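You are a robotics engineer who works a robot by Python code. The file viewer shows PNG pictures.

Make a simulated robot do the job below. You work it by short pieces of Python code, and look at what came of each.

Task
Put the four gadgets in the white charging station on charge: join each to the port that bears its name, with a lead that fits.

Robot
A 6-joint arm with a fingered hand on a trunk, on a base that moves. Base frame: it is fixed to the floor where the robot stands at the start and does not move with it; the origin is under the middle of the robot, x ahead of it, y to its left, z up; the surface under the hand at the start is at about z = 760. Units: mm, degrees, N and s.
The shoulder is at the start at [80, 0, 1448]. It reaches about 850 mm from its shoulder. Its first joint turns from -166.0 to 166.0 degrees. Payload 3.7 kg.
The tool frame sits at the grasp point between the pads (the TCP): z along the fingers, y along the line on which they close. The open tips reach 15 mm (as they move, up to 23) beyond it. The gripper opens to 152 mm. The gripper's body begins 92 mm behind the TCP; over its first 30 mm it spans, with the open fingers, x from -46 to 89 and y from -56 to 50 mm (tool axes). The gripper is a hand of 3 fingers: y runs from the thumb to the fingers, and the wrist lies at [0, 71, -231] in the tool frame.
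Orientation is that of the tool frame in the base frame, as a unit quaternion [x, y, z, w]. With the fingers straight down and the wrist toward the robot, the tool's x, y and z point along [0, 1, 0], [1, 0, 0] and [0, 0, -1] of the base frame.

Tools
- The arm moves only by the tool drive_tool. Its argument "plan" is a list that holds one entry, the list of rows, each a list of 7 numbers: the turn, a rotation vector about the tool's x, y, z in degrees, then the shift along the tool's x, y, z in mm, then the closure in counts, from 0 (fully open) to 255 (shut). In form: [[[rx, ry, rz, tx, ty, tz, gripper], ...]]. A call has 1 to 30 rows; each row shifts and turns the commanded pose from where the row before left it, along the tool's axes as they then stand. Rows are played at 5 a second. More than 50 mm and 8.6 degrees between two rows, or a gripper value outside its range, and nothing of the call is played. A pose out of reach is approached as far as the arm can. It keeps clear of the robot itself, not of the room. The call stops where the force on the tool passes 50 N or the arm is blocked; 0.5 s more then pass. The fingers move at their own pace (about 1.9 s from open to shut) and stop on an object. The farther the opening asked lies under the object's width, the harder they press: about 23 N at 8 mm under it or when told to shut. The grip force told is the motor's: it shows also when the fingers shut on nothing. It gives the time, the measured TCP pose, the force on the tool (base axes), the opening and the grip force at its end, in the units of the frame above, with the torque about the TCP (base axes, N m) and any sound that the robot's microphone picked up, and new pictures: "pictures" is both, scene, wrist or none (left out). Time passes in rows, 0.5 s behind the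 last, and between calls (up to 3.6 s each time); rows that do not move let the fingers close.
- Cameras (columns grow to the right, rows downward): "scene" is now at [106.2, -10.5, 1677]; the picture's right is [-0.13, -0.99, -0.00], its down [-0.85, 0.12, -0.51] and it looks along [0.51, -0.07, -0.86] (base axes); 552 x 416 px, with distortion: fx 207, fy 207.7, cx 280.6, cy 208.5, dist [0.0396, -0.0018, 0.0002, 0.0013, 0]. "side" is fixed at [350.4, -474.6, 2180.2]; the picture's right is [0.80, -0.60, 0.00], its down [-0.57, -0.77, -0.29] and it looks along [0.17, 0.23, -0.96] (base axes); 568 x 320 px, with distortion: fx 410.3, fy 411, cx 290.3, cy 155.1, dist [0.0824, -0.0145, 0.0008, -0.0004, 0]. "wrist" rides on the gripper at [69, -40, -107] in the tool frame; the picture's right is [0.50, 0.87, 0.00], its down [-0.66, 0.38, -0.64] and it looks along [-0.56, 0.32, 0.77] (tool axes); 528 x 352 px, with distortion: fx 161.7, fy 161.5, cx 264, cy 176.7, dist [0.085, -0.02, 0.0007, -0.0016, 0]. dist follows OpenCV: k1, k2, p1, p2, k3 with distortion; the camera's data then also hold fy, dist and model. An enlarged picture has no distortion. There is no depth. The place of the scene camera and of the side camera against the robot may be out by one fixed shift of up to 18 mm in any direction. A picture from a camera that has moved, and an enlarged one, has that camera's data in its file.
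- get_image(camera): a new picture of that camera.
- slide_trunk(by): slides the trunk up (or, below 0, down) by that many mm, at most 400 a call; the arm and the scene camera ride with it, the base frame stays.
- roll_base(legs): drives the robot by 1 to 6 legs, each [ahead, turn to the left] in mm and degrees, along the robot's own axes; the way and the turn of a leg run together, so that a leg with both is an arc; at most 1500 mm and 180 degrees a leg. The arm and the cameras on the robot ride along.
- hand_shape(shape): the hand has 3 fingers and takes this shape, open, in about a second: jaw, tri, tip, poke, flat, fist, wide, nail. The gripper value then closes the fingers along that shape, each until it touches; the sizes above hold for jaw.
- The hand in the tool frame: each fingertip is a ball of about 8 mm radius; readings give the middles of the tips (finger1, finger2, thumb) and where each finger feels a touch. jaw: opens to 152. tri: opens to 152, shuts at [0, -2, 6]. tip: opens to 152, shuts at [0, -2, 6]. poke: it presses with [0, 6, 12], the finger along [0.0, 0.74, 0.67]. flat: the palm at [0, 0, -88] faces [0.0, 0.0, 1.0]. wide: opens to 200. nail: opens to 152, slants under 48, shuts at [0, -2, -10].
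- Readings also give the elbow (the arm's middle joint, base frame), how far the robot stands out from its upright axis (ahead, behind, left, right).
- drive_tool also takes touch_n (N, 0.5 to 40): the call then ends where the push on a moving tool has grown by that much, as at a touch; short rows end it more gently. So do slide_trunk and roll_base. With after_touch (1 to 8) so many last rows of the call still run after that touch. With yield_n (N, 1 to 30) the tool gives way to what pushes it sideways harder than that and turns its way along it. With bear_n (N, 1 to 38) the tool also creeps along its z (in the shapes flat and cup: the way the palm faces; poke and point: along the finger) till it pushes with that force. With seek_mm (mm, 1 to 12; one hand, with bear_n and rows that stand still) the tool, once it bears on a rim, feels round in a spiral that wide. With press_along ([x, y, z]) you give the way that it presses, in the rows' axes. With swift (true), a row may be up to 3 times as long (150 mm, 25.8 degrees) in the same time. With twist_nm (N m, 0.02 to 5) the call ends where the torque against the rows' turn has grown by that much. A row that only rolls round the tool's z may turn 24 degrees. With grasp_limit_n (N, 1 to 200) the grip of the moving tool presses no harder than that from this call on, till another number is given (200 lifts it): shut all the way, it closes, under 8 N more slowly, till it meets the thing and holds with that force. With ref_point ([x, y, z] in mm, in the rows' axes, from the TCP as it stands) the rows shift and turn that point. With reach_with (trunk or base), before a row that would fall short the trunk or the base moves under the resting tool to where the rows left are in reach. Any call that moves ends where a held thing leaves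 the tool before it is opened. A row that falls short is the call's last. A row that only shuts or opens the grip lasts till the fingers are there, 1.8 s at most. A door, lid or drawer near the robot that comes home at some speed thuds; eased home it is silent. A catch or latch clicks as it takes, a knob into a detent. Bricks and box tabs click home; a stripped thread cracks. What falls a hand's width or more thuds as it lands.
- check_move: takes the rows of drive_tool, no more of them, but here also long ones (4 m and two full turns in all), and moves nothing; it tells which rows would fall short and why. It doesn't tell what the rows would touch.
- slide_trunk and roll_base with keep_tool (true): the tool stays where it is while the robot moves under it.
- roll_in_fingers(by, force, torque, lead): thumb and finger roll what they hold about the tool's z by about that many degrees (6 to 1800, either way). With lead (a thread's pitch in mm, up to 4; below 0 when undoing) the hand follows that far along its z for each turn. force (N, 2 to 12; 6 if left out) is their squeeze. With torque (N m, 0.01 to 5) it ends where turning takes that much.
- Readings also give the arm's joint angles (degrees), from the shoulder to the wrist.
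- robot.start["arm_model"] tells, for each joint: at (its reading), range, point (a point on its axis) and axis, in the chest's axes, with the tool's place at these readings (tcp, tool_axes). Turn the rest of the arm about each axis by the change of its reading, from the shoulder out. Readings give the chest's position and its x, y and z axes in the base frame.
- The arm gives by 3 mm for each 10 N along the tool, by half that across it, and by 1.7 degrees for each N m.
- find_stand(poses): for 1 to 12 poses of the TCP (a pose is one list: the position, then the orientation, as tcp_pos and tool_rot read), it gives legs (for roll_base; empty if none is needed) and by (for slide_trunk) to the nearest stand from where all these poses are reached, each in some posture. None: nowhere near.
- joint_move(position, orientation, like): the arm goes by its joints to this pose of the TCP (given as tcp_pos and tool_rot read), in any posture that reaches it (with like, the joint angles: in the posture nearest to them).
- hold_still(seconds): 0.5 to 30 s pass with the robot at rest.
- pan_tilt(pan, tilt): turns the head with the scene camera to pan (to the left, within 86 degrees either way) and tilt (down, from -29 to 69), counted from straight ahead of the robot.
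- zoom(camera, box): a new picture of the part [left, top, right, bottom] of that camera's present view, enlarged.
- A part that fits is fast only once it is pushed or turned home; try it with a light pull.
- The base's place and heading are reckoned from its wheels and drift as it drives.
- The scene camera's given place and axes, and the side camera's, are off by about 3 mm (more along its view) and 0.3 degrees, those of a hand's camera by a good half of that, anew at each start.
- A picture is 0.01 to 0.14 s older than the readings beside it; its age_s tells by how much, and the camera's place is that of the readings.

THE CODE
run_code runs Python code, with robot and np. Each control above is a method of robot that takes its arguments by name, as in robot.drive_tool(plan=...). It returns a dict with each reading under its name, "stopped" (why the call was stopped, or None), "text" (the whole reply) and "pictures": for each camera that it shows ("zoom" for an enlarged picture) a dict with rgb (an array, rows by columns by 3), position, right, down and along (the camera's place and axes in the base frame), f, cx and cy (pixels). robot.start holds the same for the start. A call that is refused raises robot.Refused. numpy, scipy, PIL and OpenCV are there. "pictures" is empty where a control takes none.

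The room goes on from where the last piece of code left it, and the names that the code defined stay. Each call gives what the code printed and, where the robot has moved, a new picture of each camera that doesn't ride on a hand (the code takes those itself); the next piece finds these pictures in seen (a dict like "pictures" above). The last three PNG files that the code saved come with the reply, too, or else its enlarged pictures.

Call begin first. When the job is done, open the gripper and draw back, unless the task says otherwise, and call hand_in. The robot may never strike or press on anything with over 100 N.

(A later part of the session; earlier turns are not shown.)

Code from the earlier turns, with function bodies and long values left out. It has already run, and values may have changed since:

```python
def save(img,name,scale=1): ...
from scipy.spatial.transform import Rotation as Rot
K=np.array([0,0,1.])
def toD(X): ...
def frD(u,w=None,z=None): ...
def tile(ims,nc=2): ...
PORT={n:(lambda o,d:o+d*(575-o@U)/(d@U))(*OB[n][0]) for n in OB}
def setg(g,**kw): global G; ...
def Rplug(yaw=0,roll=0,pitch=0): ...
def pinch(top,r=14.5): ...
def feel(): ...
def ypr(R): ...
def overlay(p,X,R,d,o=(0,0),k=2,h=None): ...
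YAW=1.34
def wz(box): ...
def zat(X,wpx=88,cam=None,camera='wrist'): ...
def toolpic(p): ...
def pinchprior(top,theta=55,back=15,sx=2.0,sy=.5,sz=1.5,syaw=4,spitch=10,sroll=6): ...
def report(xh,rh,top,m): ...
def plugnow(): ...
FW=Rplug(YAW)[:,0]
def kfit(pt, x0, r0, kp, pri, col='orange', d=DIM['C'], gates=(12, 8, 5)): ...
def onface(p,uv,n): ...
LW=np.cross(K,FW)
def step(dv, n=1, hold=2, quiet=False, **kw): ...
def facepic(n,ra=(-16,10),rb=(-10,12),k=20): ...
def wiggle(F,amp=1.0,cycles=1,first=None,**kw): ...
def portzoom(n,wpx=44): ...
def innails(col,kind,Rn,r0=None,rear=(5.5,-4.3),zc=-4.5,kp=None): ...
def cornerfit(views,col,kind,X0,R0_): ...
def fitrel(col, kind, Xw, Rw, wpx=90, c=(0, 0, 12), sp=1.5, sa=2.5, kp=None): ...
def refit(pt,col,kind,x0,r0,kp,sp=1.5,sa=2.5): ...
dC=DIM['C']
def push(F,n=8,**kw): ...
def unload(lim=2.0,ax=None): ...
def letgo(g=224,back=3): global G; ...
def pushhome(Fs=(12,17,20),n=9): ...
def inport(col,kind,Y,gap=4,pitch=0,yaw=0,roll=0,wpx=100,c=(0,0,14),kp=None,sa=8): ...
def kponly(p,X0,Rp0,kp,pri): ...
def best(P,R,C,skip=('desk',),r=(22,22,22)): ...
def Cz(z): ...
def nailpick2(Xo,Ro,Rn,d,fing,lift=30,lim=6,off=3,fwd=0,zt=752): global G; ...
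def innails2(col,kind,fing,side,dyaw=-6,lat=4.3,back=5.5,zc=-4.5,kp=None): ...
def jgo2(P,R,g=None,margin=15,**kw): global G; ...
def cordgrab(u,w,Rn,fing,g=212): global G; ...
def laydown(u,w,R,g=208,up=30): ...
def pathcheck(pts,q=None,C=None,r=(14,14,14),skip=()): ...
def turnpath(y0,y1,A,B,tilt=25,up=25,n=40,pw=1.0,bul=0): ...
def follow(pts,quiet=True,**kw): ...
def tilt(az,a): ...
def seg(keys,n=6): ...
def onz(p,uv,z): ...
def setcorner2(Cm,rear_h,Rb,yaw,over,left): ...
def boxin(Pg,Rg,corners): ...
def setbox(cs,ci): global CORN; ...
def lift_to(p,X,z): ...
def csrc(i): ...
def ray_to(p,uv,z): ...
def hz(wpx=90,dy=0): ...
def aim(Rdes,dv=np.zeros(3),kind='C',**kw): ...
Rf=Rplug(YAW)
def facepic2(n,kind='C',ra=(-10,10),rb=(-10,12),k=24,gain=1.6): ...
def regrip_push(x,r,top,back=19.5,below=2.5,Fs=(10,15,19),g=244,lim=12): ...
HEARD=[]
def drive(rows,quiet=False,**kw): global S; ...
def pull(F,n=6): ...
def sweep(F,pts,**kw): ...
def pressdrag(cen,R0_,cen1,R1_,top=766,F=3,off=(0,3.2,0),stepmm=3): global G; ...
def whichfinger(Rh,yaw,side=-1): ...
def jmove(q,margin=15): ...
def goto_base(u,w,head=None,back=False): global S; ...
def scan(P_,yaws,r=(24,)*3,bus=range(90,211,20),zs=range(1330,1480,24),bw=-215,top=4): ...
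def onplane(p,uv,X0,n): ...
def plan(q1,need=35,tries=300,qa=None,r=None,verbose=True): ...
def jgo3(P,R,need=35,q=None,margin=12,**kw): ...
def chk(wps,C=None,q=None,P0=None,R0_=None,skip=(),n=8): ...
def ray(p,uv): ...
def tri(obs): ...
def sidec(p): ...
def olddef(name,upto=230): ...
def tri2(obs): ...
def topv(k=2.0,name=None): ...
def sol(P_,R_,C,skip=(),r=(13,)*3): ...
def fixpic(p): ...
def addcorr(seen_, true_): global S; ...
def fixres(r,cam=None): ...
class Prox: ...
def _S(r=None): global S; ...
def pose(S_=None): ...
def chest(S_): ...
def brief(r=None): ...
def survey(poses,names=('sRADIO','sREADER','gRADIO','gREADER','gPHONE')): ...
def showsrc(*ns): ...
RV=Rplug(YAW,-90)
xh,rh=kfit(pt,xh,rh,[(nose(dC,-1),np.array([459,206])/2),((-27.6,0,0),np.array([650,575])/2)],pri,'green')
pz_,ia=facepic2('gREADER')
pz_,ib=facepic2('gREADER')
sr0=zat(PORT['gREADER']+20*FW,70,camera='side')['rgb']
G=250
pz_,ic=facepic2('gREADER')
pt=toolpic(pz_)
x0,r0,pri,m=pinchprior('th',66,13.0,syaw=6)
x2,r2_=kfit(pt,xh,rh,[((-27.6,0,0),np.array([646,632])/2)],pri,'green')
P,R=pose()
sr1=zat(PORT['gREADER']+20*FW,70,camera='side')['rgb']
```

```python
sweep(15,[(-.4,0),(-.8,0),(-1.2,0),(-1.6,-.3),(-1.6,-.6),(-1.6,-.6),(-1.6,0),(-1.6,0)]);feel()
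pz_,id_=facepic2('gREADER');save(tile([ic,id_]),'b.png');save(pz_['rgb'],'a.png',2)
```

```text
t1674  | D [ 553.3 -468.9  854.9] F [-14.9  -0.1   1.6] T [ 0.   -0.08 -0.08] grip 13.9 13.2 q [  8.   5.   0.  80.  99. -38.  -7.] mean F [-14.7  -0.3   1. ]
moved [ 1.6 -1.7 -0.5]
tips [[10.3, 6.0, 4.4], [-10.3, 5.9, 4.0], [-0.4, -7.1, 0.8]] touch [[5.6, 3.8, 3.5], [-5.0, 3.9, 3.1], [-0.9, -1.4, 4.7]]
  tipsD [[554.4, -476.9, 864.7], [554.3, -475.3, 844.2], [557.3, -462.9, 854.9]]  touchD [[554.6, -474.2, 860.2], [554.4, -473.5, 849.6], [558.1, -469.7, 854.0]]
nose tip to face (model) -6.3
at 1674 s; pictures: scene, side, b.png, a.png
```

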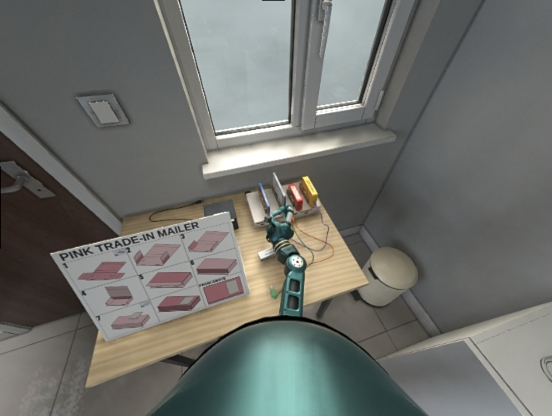

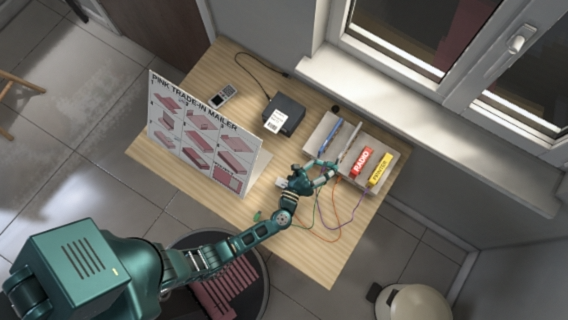

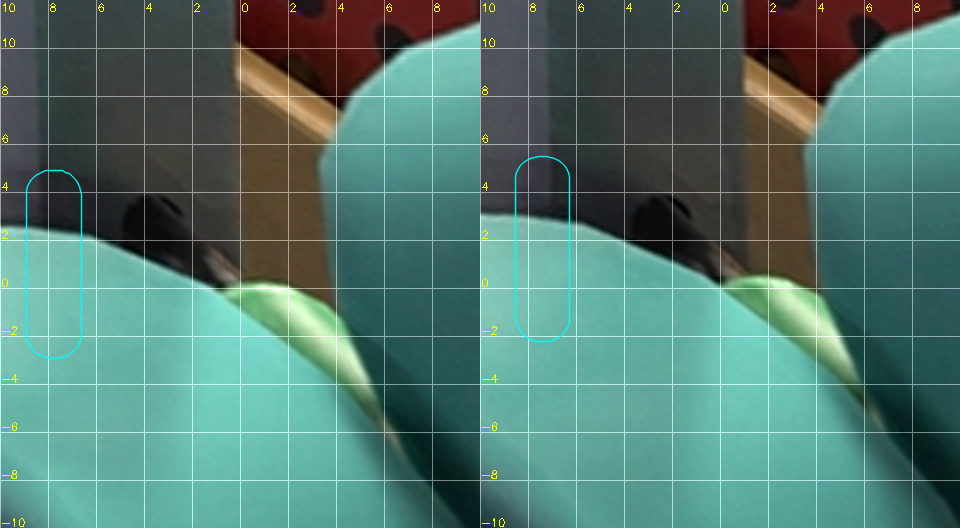

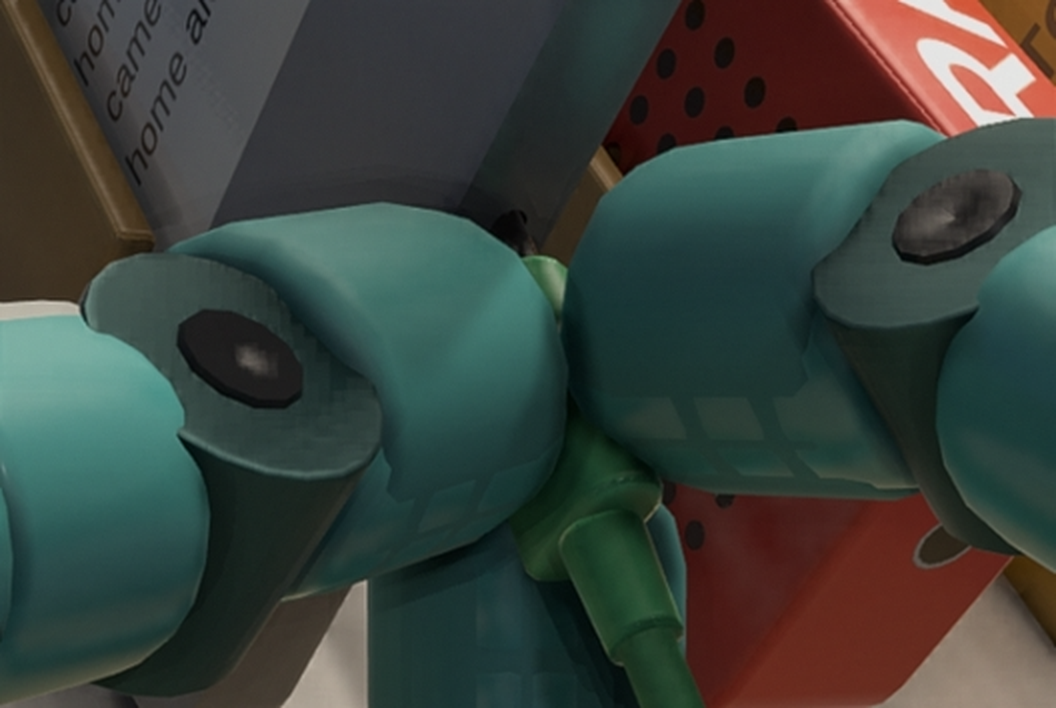

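```python
sweep(9,[(0,0),(0,0),(0,.5),(0,1),(0,1.5),(0,2),(0,2),(.5,2),(-.5,2),(0,2)]);feel()
pz_,ie=facepic2('gREADER');save(tile([id_,ie]),'b.png');save(pz_['rgb'],'a.png',2)
```

```text
t1677  | D [ 554.5 -470.2  857.1] F [-8.8 -0.1  0.3] T [-0.   -0.04 -0.06] grip 13.8 13.0 q [  8.   5.   0.  81.  98. -38.  -6.] mean F [-8.8 -0.1  0.6]
moved [ 1.2 -1.3  2.2]
tips [[10.3, 6.0, 4.4], [-10.3, 5.9, 4.0], [0.2, -7.3, 2.0]] touch [[4.9, 3.0, 4.1], [-5.6, 3.7, 2.6], [-0.2, -0.9, 3.7]]
  tipsD [[555.6, -478.2, 866.9], [555.5, -476.6, 846.4], [559.6, -464.7, 857.7]]  touchD [[556.8, -475.1, 861.7], [555.2, -474.3, 851.2], [558.2, -471.1, 856.9]]
nose tip to face (model) -7.4
at 1677 s; pictures: scene, side, b.png, a.png
```

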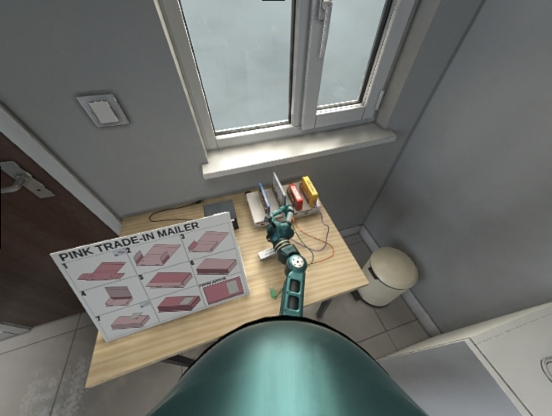

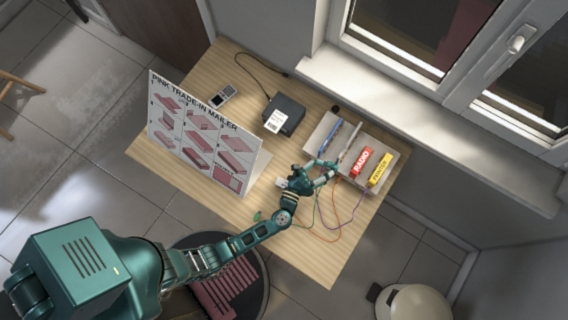

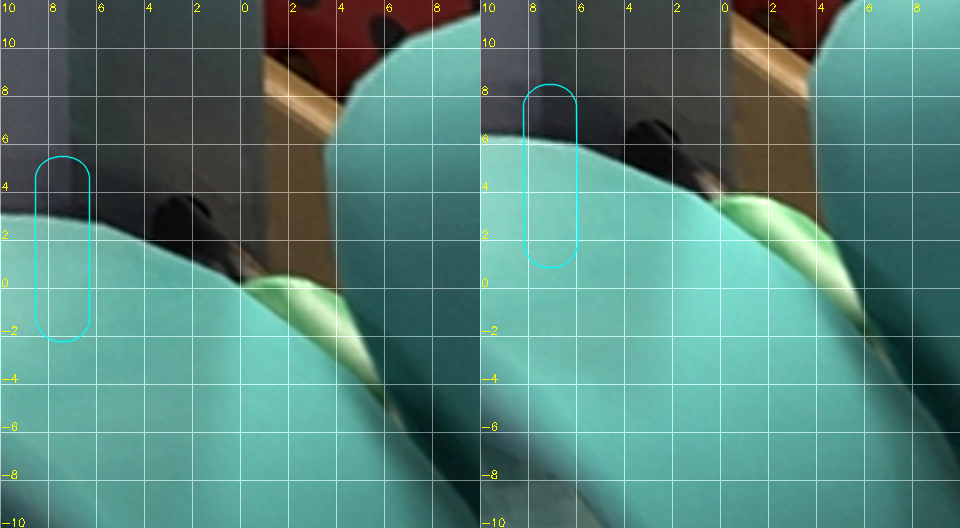

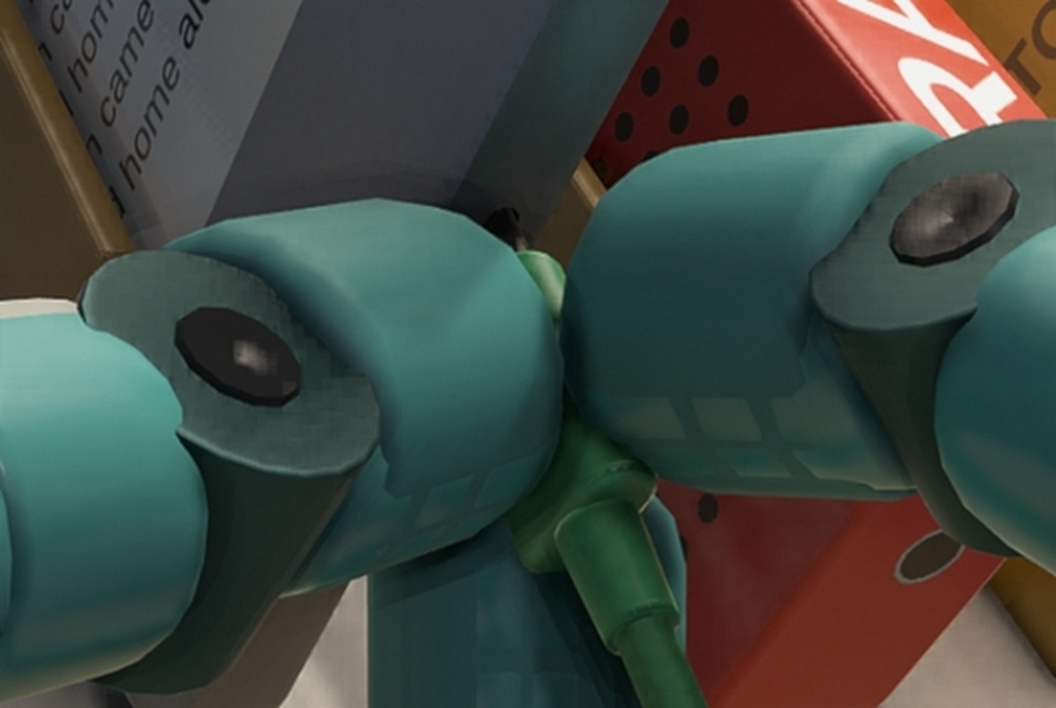

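```python
sweep(5,[(0,-.6),(0,-1.2),(0,-1.8),(0,-2.4),(0,-2.4),(0,-2.4)]);feel()
pz_,if_=facepic2('gREADER');save(tile([ie,if_]),'b.png');save(pz_['rgb'],'a.png',2)
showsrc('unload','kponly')
```

```text
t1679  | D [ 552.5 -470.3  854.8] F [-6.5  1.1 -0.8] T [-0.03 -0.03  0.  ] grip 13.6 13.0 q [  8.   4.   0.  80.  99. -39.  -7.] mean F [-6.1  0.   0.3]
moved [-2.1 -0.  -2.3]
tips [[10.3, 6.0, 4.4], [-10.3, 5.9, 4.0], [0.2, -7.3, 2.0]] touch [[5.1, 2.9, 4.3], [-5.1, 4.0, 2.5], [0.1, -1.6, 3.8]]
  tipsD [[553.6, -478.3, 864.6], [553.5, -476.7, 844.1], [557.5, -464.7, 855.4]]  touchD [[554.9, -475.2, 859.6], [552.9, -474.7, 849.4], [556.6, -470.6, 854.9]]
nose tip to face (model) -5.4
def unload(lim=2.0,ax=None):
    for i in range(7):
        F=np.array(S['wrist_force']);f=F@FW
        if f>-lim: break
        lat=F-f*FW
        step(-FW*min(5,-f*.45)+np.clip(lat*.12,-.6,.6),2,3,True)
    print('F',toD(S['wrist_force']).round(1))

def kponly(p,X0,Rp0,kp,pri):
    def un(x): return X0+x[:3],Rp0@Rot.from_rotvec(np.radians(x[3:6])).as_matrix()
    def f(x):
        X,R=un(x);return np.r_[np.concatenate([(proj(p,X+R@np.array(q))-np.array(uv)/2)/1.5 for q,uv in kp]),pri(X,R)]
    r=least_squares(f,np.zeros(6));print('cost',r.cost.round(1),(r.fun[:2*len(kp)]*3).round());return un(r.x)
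at 1679 s; pictures: scene, side, b.png, a.png
```

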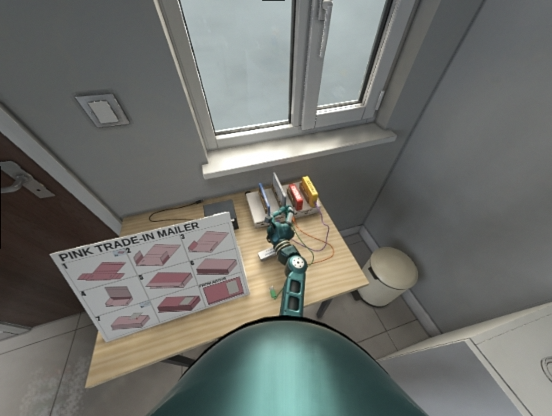

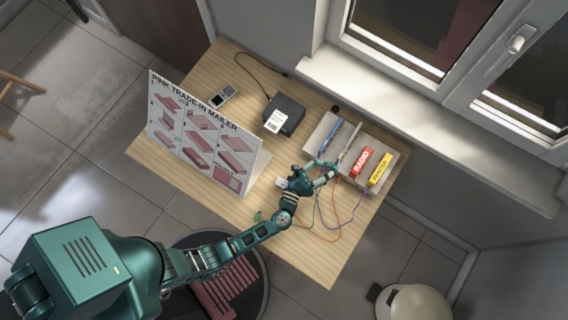

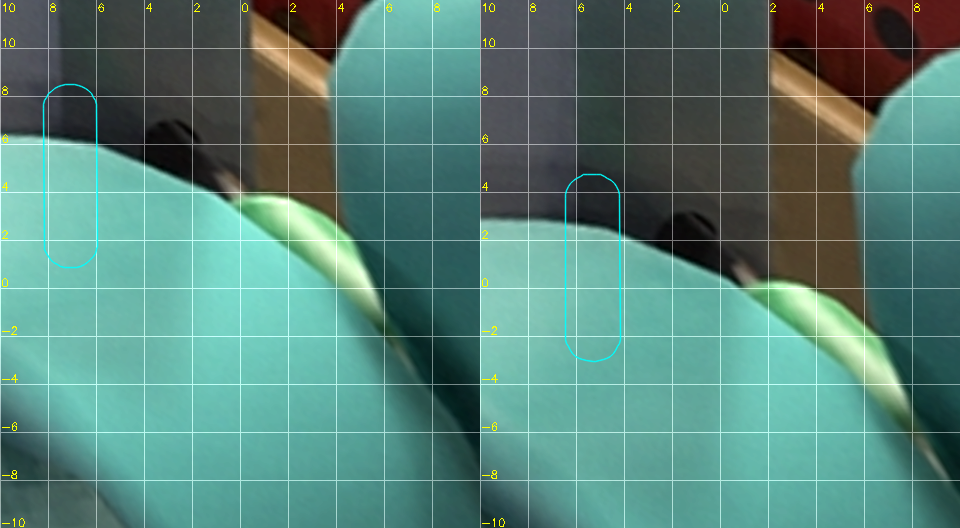

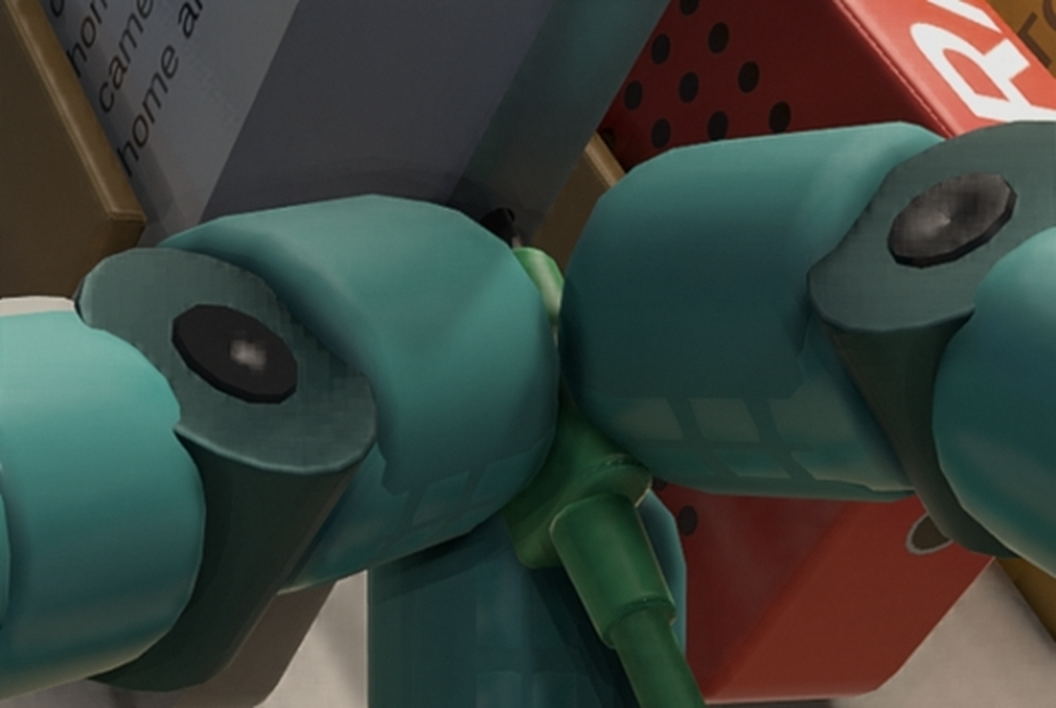

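```python
letgo(230,1.5)
pz=hz(90);save(pz['rgb'],'b.png',2)
```

```text
F [-0.7 -0.3 -0.8]
t1682  | D [ 550.8 -469.7  855.4] F [-0.2  0.1 -0.3] T [0.01 0.03 0.03] grip 14.3 0.2 q [  9.   4.   0.  81.  98. -39.  -6.] mean F [-0.   0.2 -0.3]
tips [[11.1, 6.6, 4.8], [-10.4, 6.8, 5.5], [0.0, -8.8, 1.5]] touch [[4.7, 4.1, 4.2], [-4.4, 3.9, 3.2], None]
  tipsD [[552.0, -478.4, 866.0], [552.7, -477.5, 844.5], [556.1, -462.5, 855.9]]  touchD [[552.6, -475.5, 859.7], [551.9, -474.3, 850.7], None]
at 1682 s; pictures: scene, side, b.png
```

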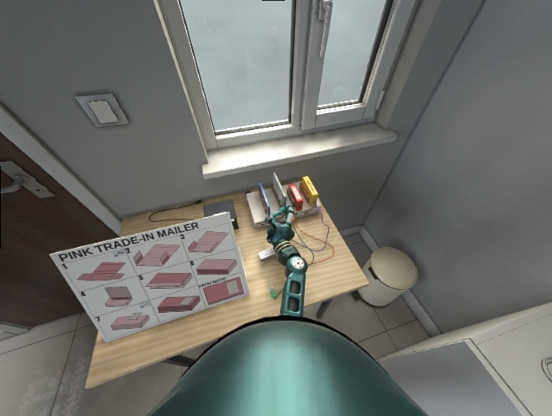

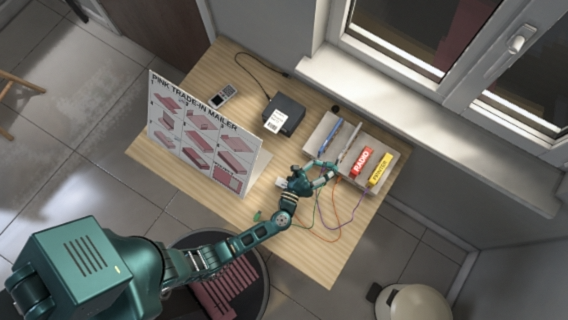

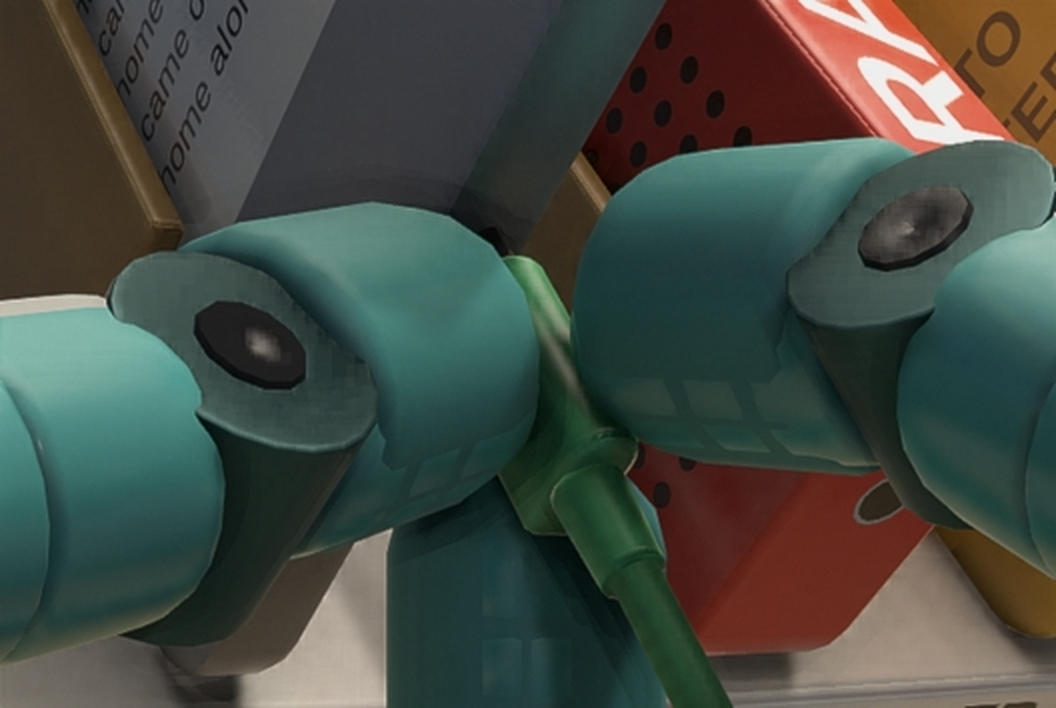

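```python
setg(221);drive([[0,0,0,0,0,0,G]]*4,True);feel()
pz=hz(90);save(pz['rgb'],'b.png',2)
P,R=pose()
Xw=frD(571,-472.5,856)-3.5*FW
x,r,pt,im=fitrel('green','C',Xw,RV,sp=1.5,sa=5);save(im,'a.png')
print('pinch in plug frame',r.T@(pinch('th',12)-x),'ypr',ypr(R@r),'front',toD(P+R@x))
sz=zat(PORT['gREADER']-8*FW,40,camera='side');save(sz['rgb'],'c.png',2)
```

```text
tips [[12.1, 7.0, 4.4], [-11.5, 6.7, 4.2], [0.3, -9.9, 2.5]] touch None
  tipsD [[551.4, -478.7, 866.9], [551.6, -476.8, 843.4], [557.5, -462.0, 856.3]]  touchD []
pinch in plug frame [-12.4   -0.97  -4.96] ypr [  0.14   2.19 -91.  ] front [ 565.85 -472.73  854.31]
at 1684 s; pictures: scene, side, b.png, a.png, c.png
```

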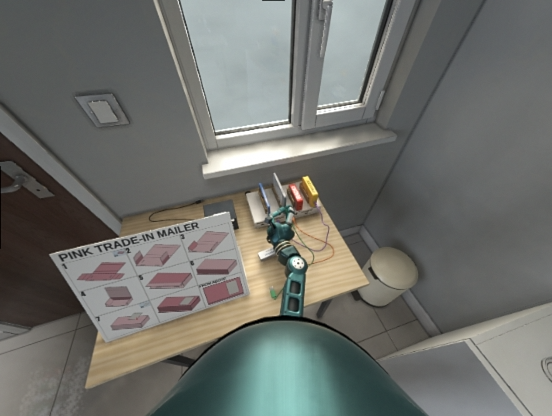

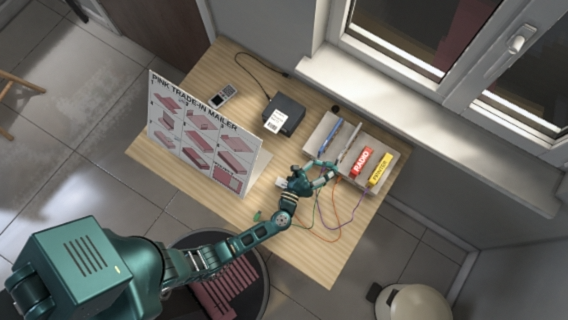

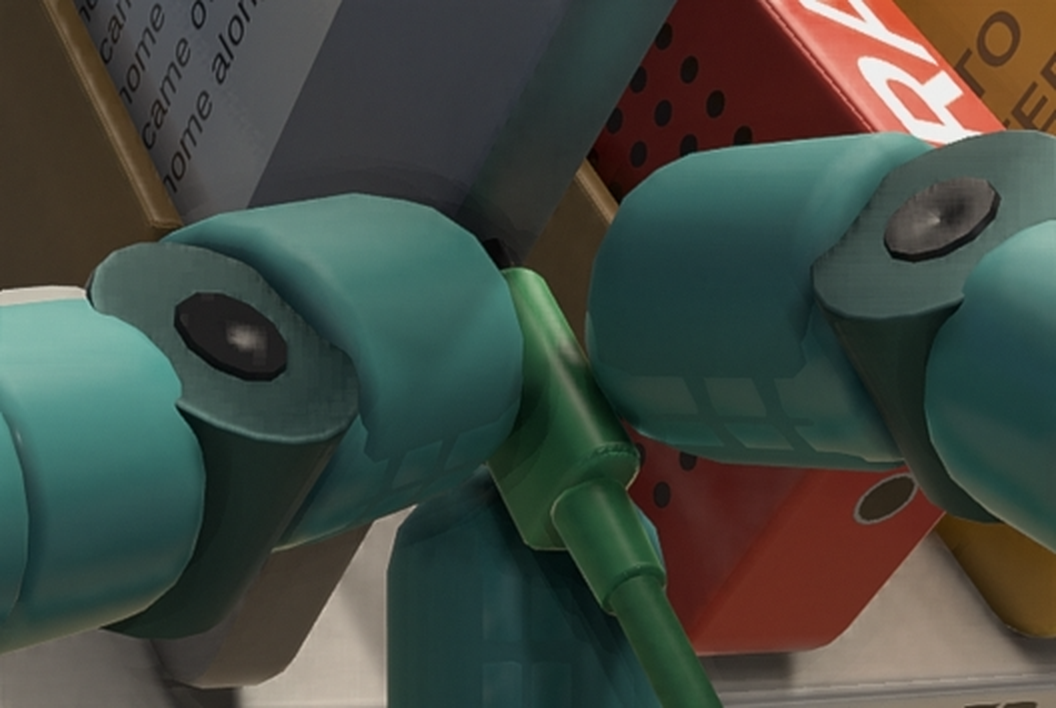

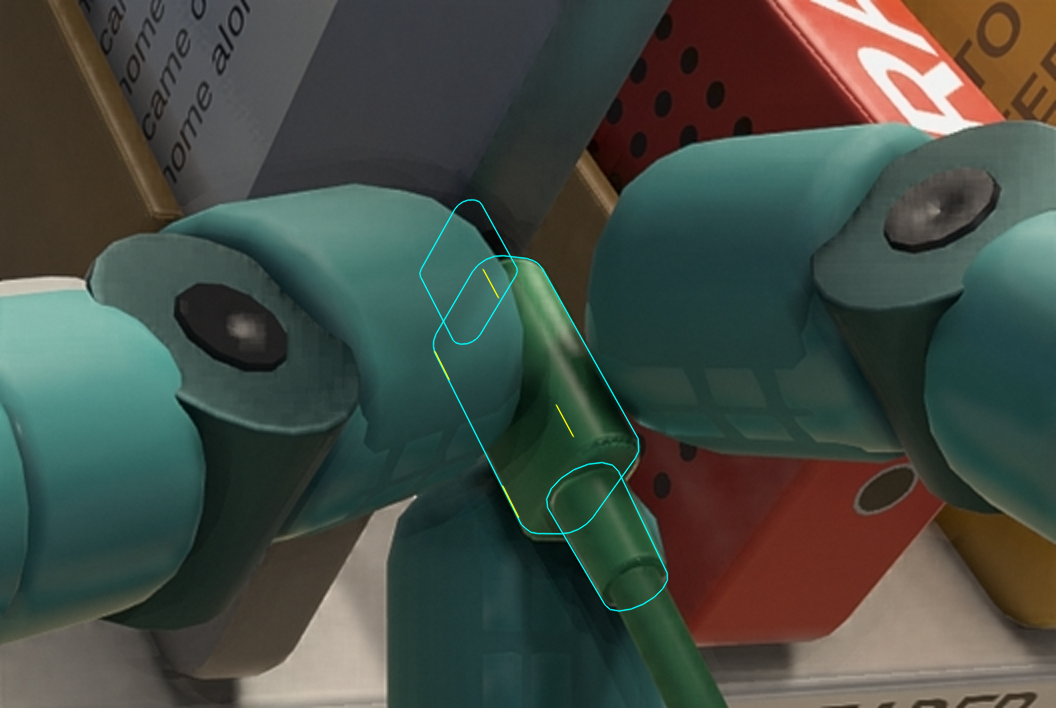

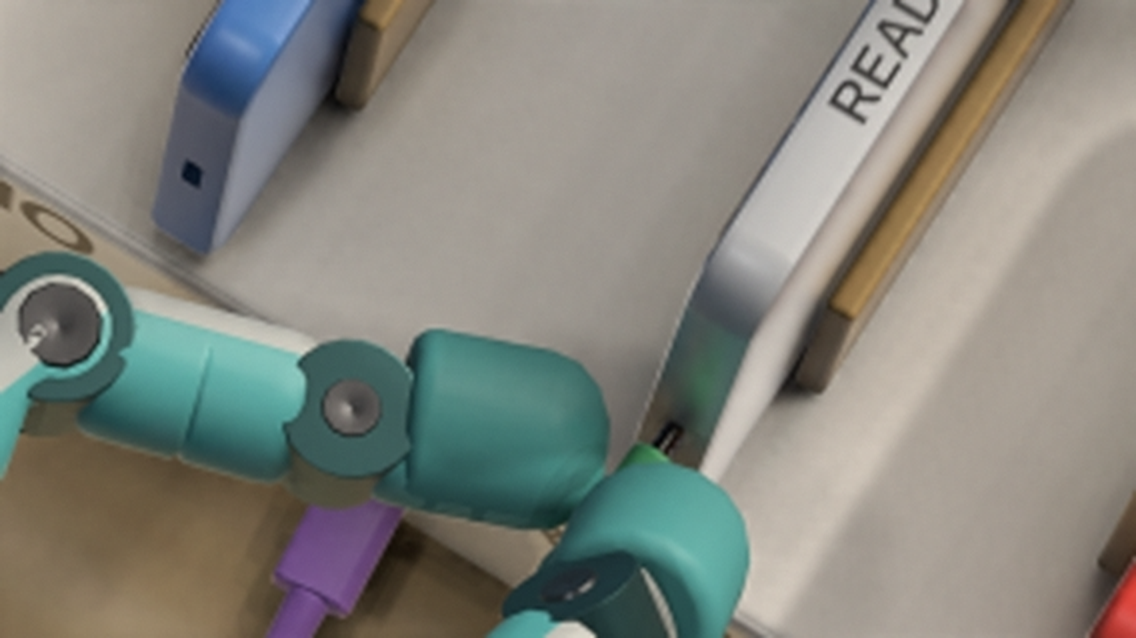

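```python
P,R=pose();rv=R.T@RV
dv=R@(rv@(np.array([-19.5,0,-3.0])-rv.T@(pinch('th',12)-x)));print(Rf.T@dv)
setg(215);step(dv,4,2,True,touch_n=3)
i0=hz(80)['rgb']
setg(255,grasp_limit_n=13);drive([[0,0,0,0,0,0,G]]*6);feel()
i1=hz(80)['rgb']
save(tile([i0,i1]),'a.png',1.4)
```

```text
[-6.96  1.68 -0.58]
t1689  | D [ 543.8 -469.   854.8] F [-1.6  0.1 -0.1] T [0.01 0.02 0.  ] grip 6.4 8.9 q [  9.   3.   0.  82.  98. -40.  -6.] mean F [0.  0.2 0. ]
tips [[10.3, 6.4, 6.0], [-8.5, 5.2, 5.6], [0.6, -10.0, 4.4]] touch [[5.7, 2.4, 4.2], [-3.8, 1.9, 4.8], [0.3, -4.0, 6.9]]
  tipsD [[546.2, -478.1, 864.6], [546.6, -475.6, 845.9], [552.3, -462.1, 855.9]]  touchD [[546.5, -473.4, 860.3], [547.3, -472.6, 850.8], [551.8, -468.6, 855.2]]
at 1689 s; pictures: scene, side, a.png
```

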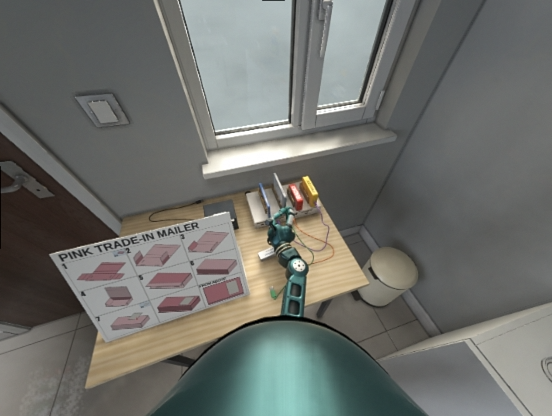

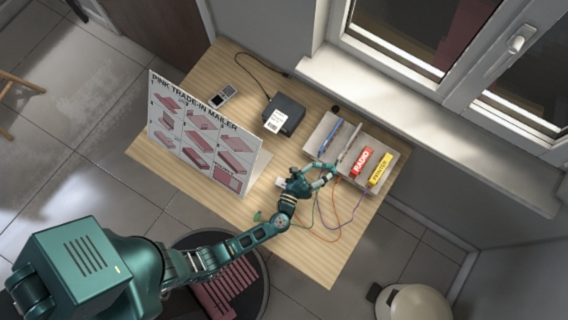

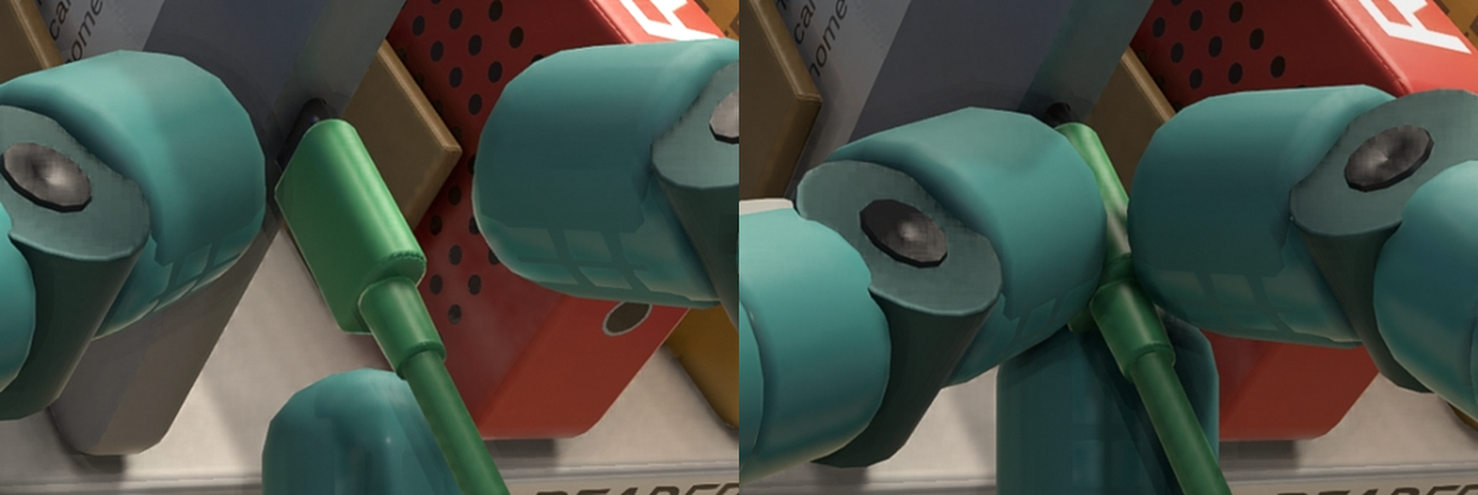

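```python
ims=[]
sweep(10,[(0,0),(-.3,0),(-.6,0),(-.9,0),(-.9,0),(-.9,0)]);ims.append(hz(80)['rgb']);feel()
if not HEARD or HEARD[-1][0]<1689:
    sweep(15,[(0,0),(-.3,0),(-.6,0),(-.6,0),(-.6,0),(-.6,0)]);ims.append(hz(80)['rgb']);feel()
save(tile(ims),'a.png',1.4)
```

```text
t1691  | D [ 548.1 -469.6  854.7] F [-12.1  -0.1   0.2] T [ 0.03 -0.06  0.05] grip 6.3 13.1 q [  8.   4.   0.  81.  99. -39.  -6.] mean F [-9.2  0.4  0.2]
moved [ 4.3 -0.7 -0.1]
tips [[8.6, 4.9, 5.0], [-7.4, 5.9, 6.0], [0.1, -8.7, 5.7]] touch [[5.5, 2.0, 3.1], [-4.6, 1.7, 5.1], [0.4, -3.2, 7.4]]
  tipsD [[550.3, -476.8, 862.9], [550.9, -477.1, 846.8], [557.1, -464.5, 855.2]]  touchD [[549.9, -473.1, 860.0], [551.9, -473.1, 849.9], [556.2, -470.1, 855.1]]
t1694  | D [ 548.4 -467.9  854.1] F [-14.8   0.8   1. ] T [-0.01 -0.07 -0.01] grip 6.7 13.0 q [  8.   4.   0.  81.  99. -39.  -7.] mean F [-14.2   1.1   0.6]
moved [ 0.3  1.7 -0.6]
tips [[8.6, 4.9, 5.0], [-7.4, 5.9, 6.0], [0.1, -8.7, 5.7]] touch [[5.3, 2.4, 4.3], [-4.1, 2.6, 4.4], [0.1, -4.4, 5.5]]
  tipsD [[550.5, -475.0, 862.3], [551.1, -475.4, 846.2], [557.4, -462.7, 854.6]]  touchD [[551.0, -472.3, 859.2], [551.1, -471.9, 849.8], [555.2, -466.5, 854.4]]
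at 1694 s; pictures: scene, side, a.png
```

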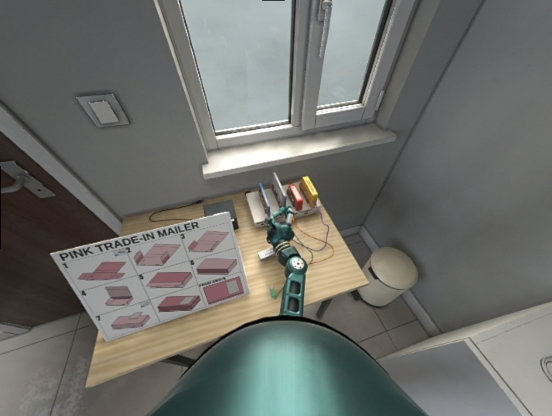

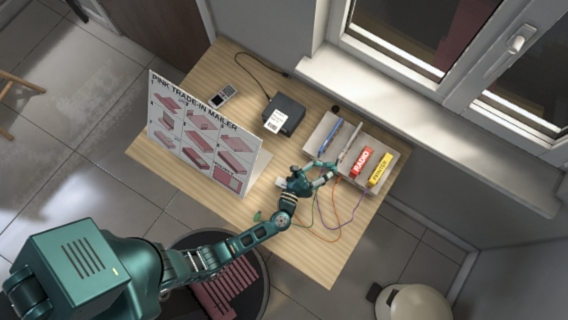

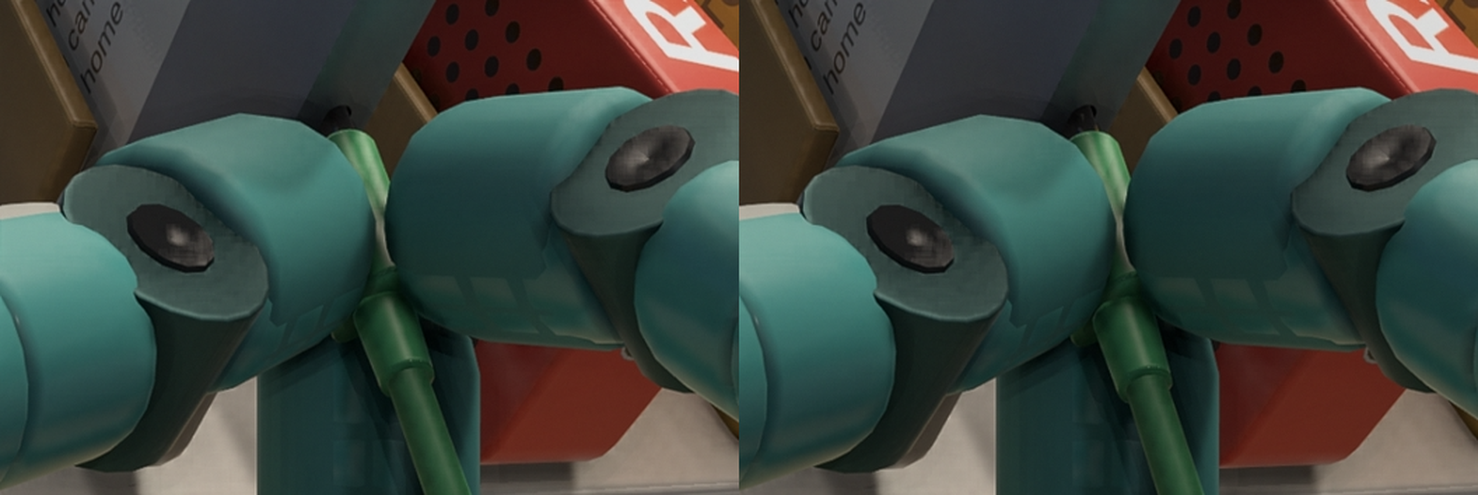

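```python
ims=[]
sweep(8,[(0,0),(-.5,0),(-1,0),(-1.5,0),(-2,0),(-2.5,0),(-2.5,0)]);ims.append(hz(80)['rgb']);feel()
save(tile([i0]+ims),'a.png',1.4)
```

```text
t1696  | D [ 547.3 -469.9  854.1] F [-7.7  3.3  0.2] T [-0.02 -0.03  0.07] grip 6.5 13.1 q [  9.   4.   0.  81.  99. -40.  -7.] mean F [-7.9  2.5  0.6]
moved [-1.1 -2.   0. ]
tips [[8.6, 4.9, 5.0], [-7.4, 5.9, 6.0], [0.1, -8.7, 5.7]] touch [[5.1, 1.7, 3.6], [-4.1, 2.1, 3.8], [0.4, -3.8, 7.4]]
  tipsD [[549.4, -477.1, 862.3], [550.1, -477.4, 846.2], [556.3, -464.7, 854.7]]  touchD [[549.6, -473.4, 859.0], [549.8, -473.2, 849.8], [555.6, -469.9, 854.6]]
at 1696 s; pictures: scene, side, a.png
```

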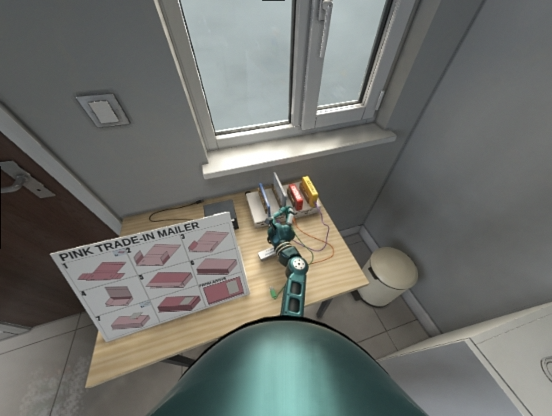

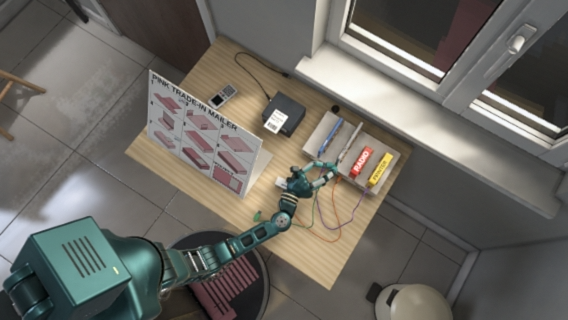

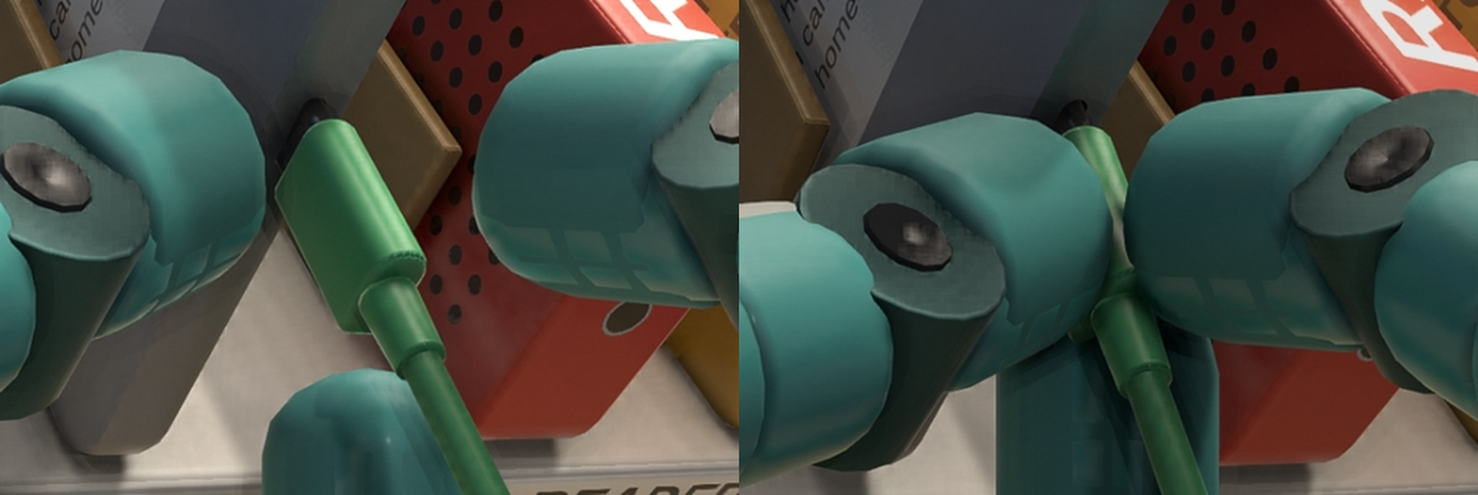

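```python
def swing(F,Ym,yaw,pitch,roll=0,sh=(0,0),n=5,hold=3,**kw):
    P0,R0=pose();ax=[float(a) for a in R0.T@FW]
    dR=Rplug(YAW+yaw,roll,pitch)@Rplug(YAW).T
    P1=Ym+dR@(P0-Ym)+sh[0]*LW+sh[1]*K
    rv=np.degrees(Rot.from_matrix(R0.T@dR@R0).as_rotvec())/n
    rows=[];Rk=R0
    for i in range(n):
        rows.append([*map(float,rv),*map(float,Rk.T@(P1-P0)/n),G]);Rk=Rk@Rot.from_rotvec(np.radians(rv)).as_matrix()
    if F: drive(rows+[[0,0,0,0,0,0,G]]*hold,bear_n=F,press_along=ax,**kw)
    else: drive(rows+[[0,0,0,0,0,0,G]]*hold,**kw)
    print('moved',(Rplug(YAW).T@(pose()[0]-P0)).round(1))
Ym=frD(571,-472.5,855.5)
swing(7,Ym,5,-4,sh=(1.7,0));ims=[hz(80)['rgb']];feel()
save(tile([i0]+ims),'a.png',1.4)
```

```text
t1698  | D [ 548.  -472.4  856. ] F [-8.7  1.4  1.2] T [ 0.02 -0.03  0.04] grip 6.2 12.7 q [ 13.   5.   0.  84.  88. -48.   4.] mean F [-8.2  1.2  0.2]
moved [ 0.7 -2.5  1.9]
tips [[8.6, 4.9, 5.0], [-7.4, 5.9, 6.0], [0.1, -8.7, 5.7]] touch [[4.8, 1.8, 4.3], [-3.9, 2.4, 4.6], [0.8, -3.7, 7.4]]
  tipsD [[551.3, -479.3, 864.0], [550.9, -479.7, 848.0], [556.5, -466.5, 855.9]]  touchD [[551.6, -476.0, 860.4], [551.1, -476.2, 851.7], [556.3, -471.8, 856.3]]
at 1698 s; pictures: scene, side, a.png
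```

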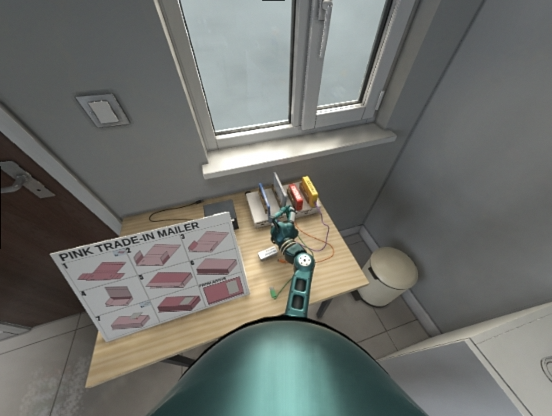

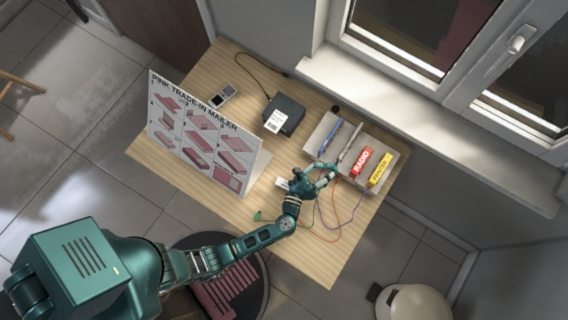

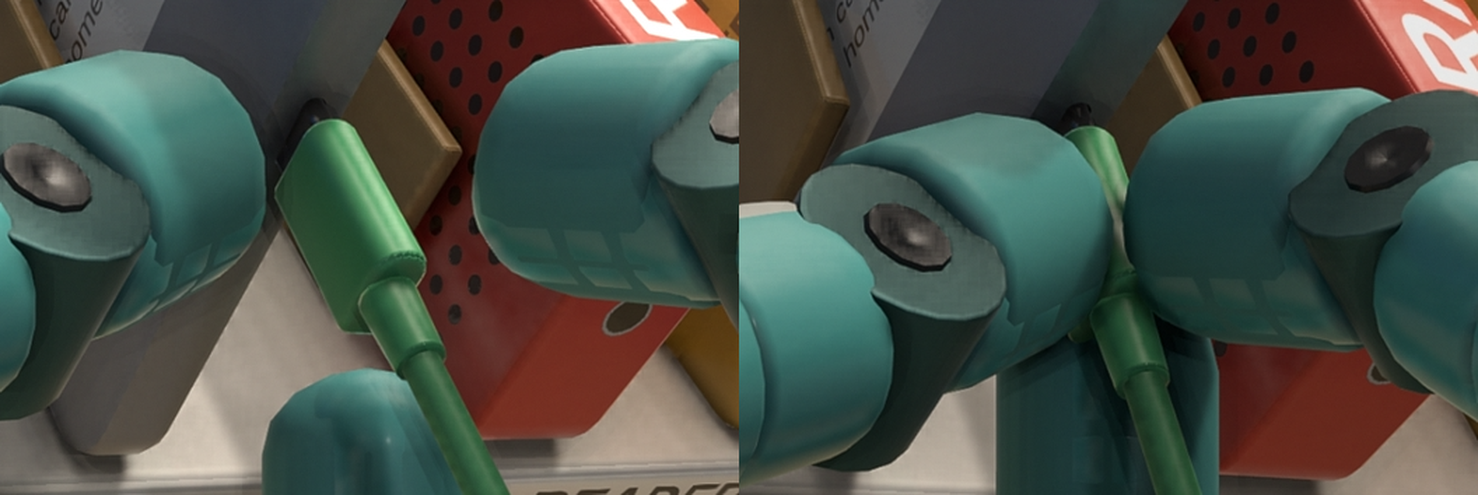

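```python
ims=[];nh=len(HEARD)
sweep(14,[(0,0),(0,0),(-.2,0),(-.2,0),(-.2,0)]);ims.append(hz(80)['rgb']);feel()
if len(HEARD)==nh:
    sweep(18,[(0,0),(0,0),(-.2,0),(-.2,0),(-.2,0)]);ims.append(hz(80)['rgb']);feel()
save(tile(ims),'a.png',1.4)
```

```text
t1700  | D [ 548.5 -472.5  856.6] F [-14.5   1.2   0.9] T [ 0.06 -0.04  0.  ] grip 7.0 12.8 q [ 13.   5.   0.  83.  88. -48.   4.] mean F [-13.4   2.    0.8]
moved [ 0.5 -0.1  0.6]
tips [[8.6, 4.9, 5.0], [-7.4, 5.9, 6.0], [0.1, -8.7, 5.7]] touch [[5.0, 1.7, 3.8], [-3.9, 2.2, 3.6], [0.4, -3.5, 6.1]]
  tipsD [[551.8, -479.4, 864.6], [551.4, -479.8, 848.6], [557.0, -466.6, 856.5]]  touchD [[551.7, -475.8, 861.2], [550.8, -475.7, 852.4], [555.5, -471.6, 856.6]]
t1701  | D [ 550.5 -472.2  856.7] F [-16.8   1.6   1.4] T [ 0.   -0.08  0.  ] grip 7.3 13.0 q [ 12.   5.   0.  83.  88. -47.   4.] mean F [-17.1   1.8   1. ]
moved [2.  0.2 0.1]
tips [[8.6, 4.9, 5.0], [-7.4, 5.9, 6.0], [0.1, -9.4, 3.9]] touch [[5.2, 1.9, 4.4], [-4.5, 2.3, 4.1], [-0.5, -3.9, 5.7]]
  tipsD [[553.8, -479.2, 864.7], [553.4, -479.5, 848.7], [557.7, -465.0, 856.8]]  touchD [[554.2, -475.9, 861.5], [553.2, -475.6, 851.8], [557.2, -470.7, 855.9]]
at 1701 s; pictures: scene, side, a.png
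```

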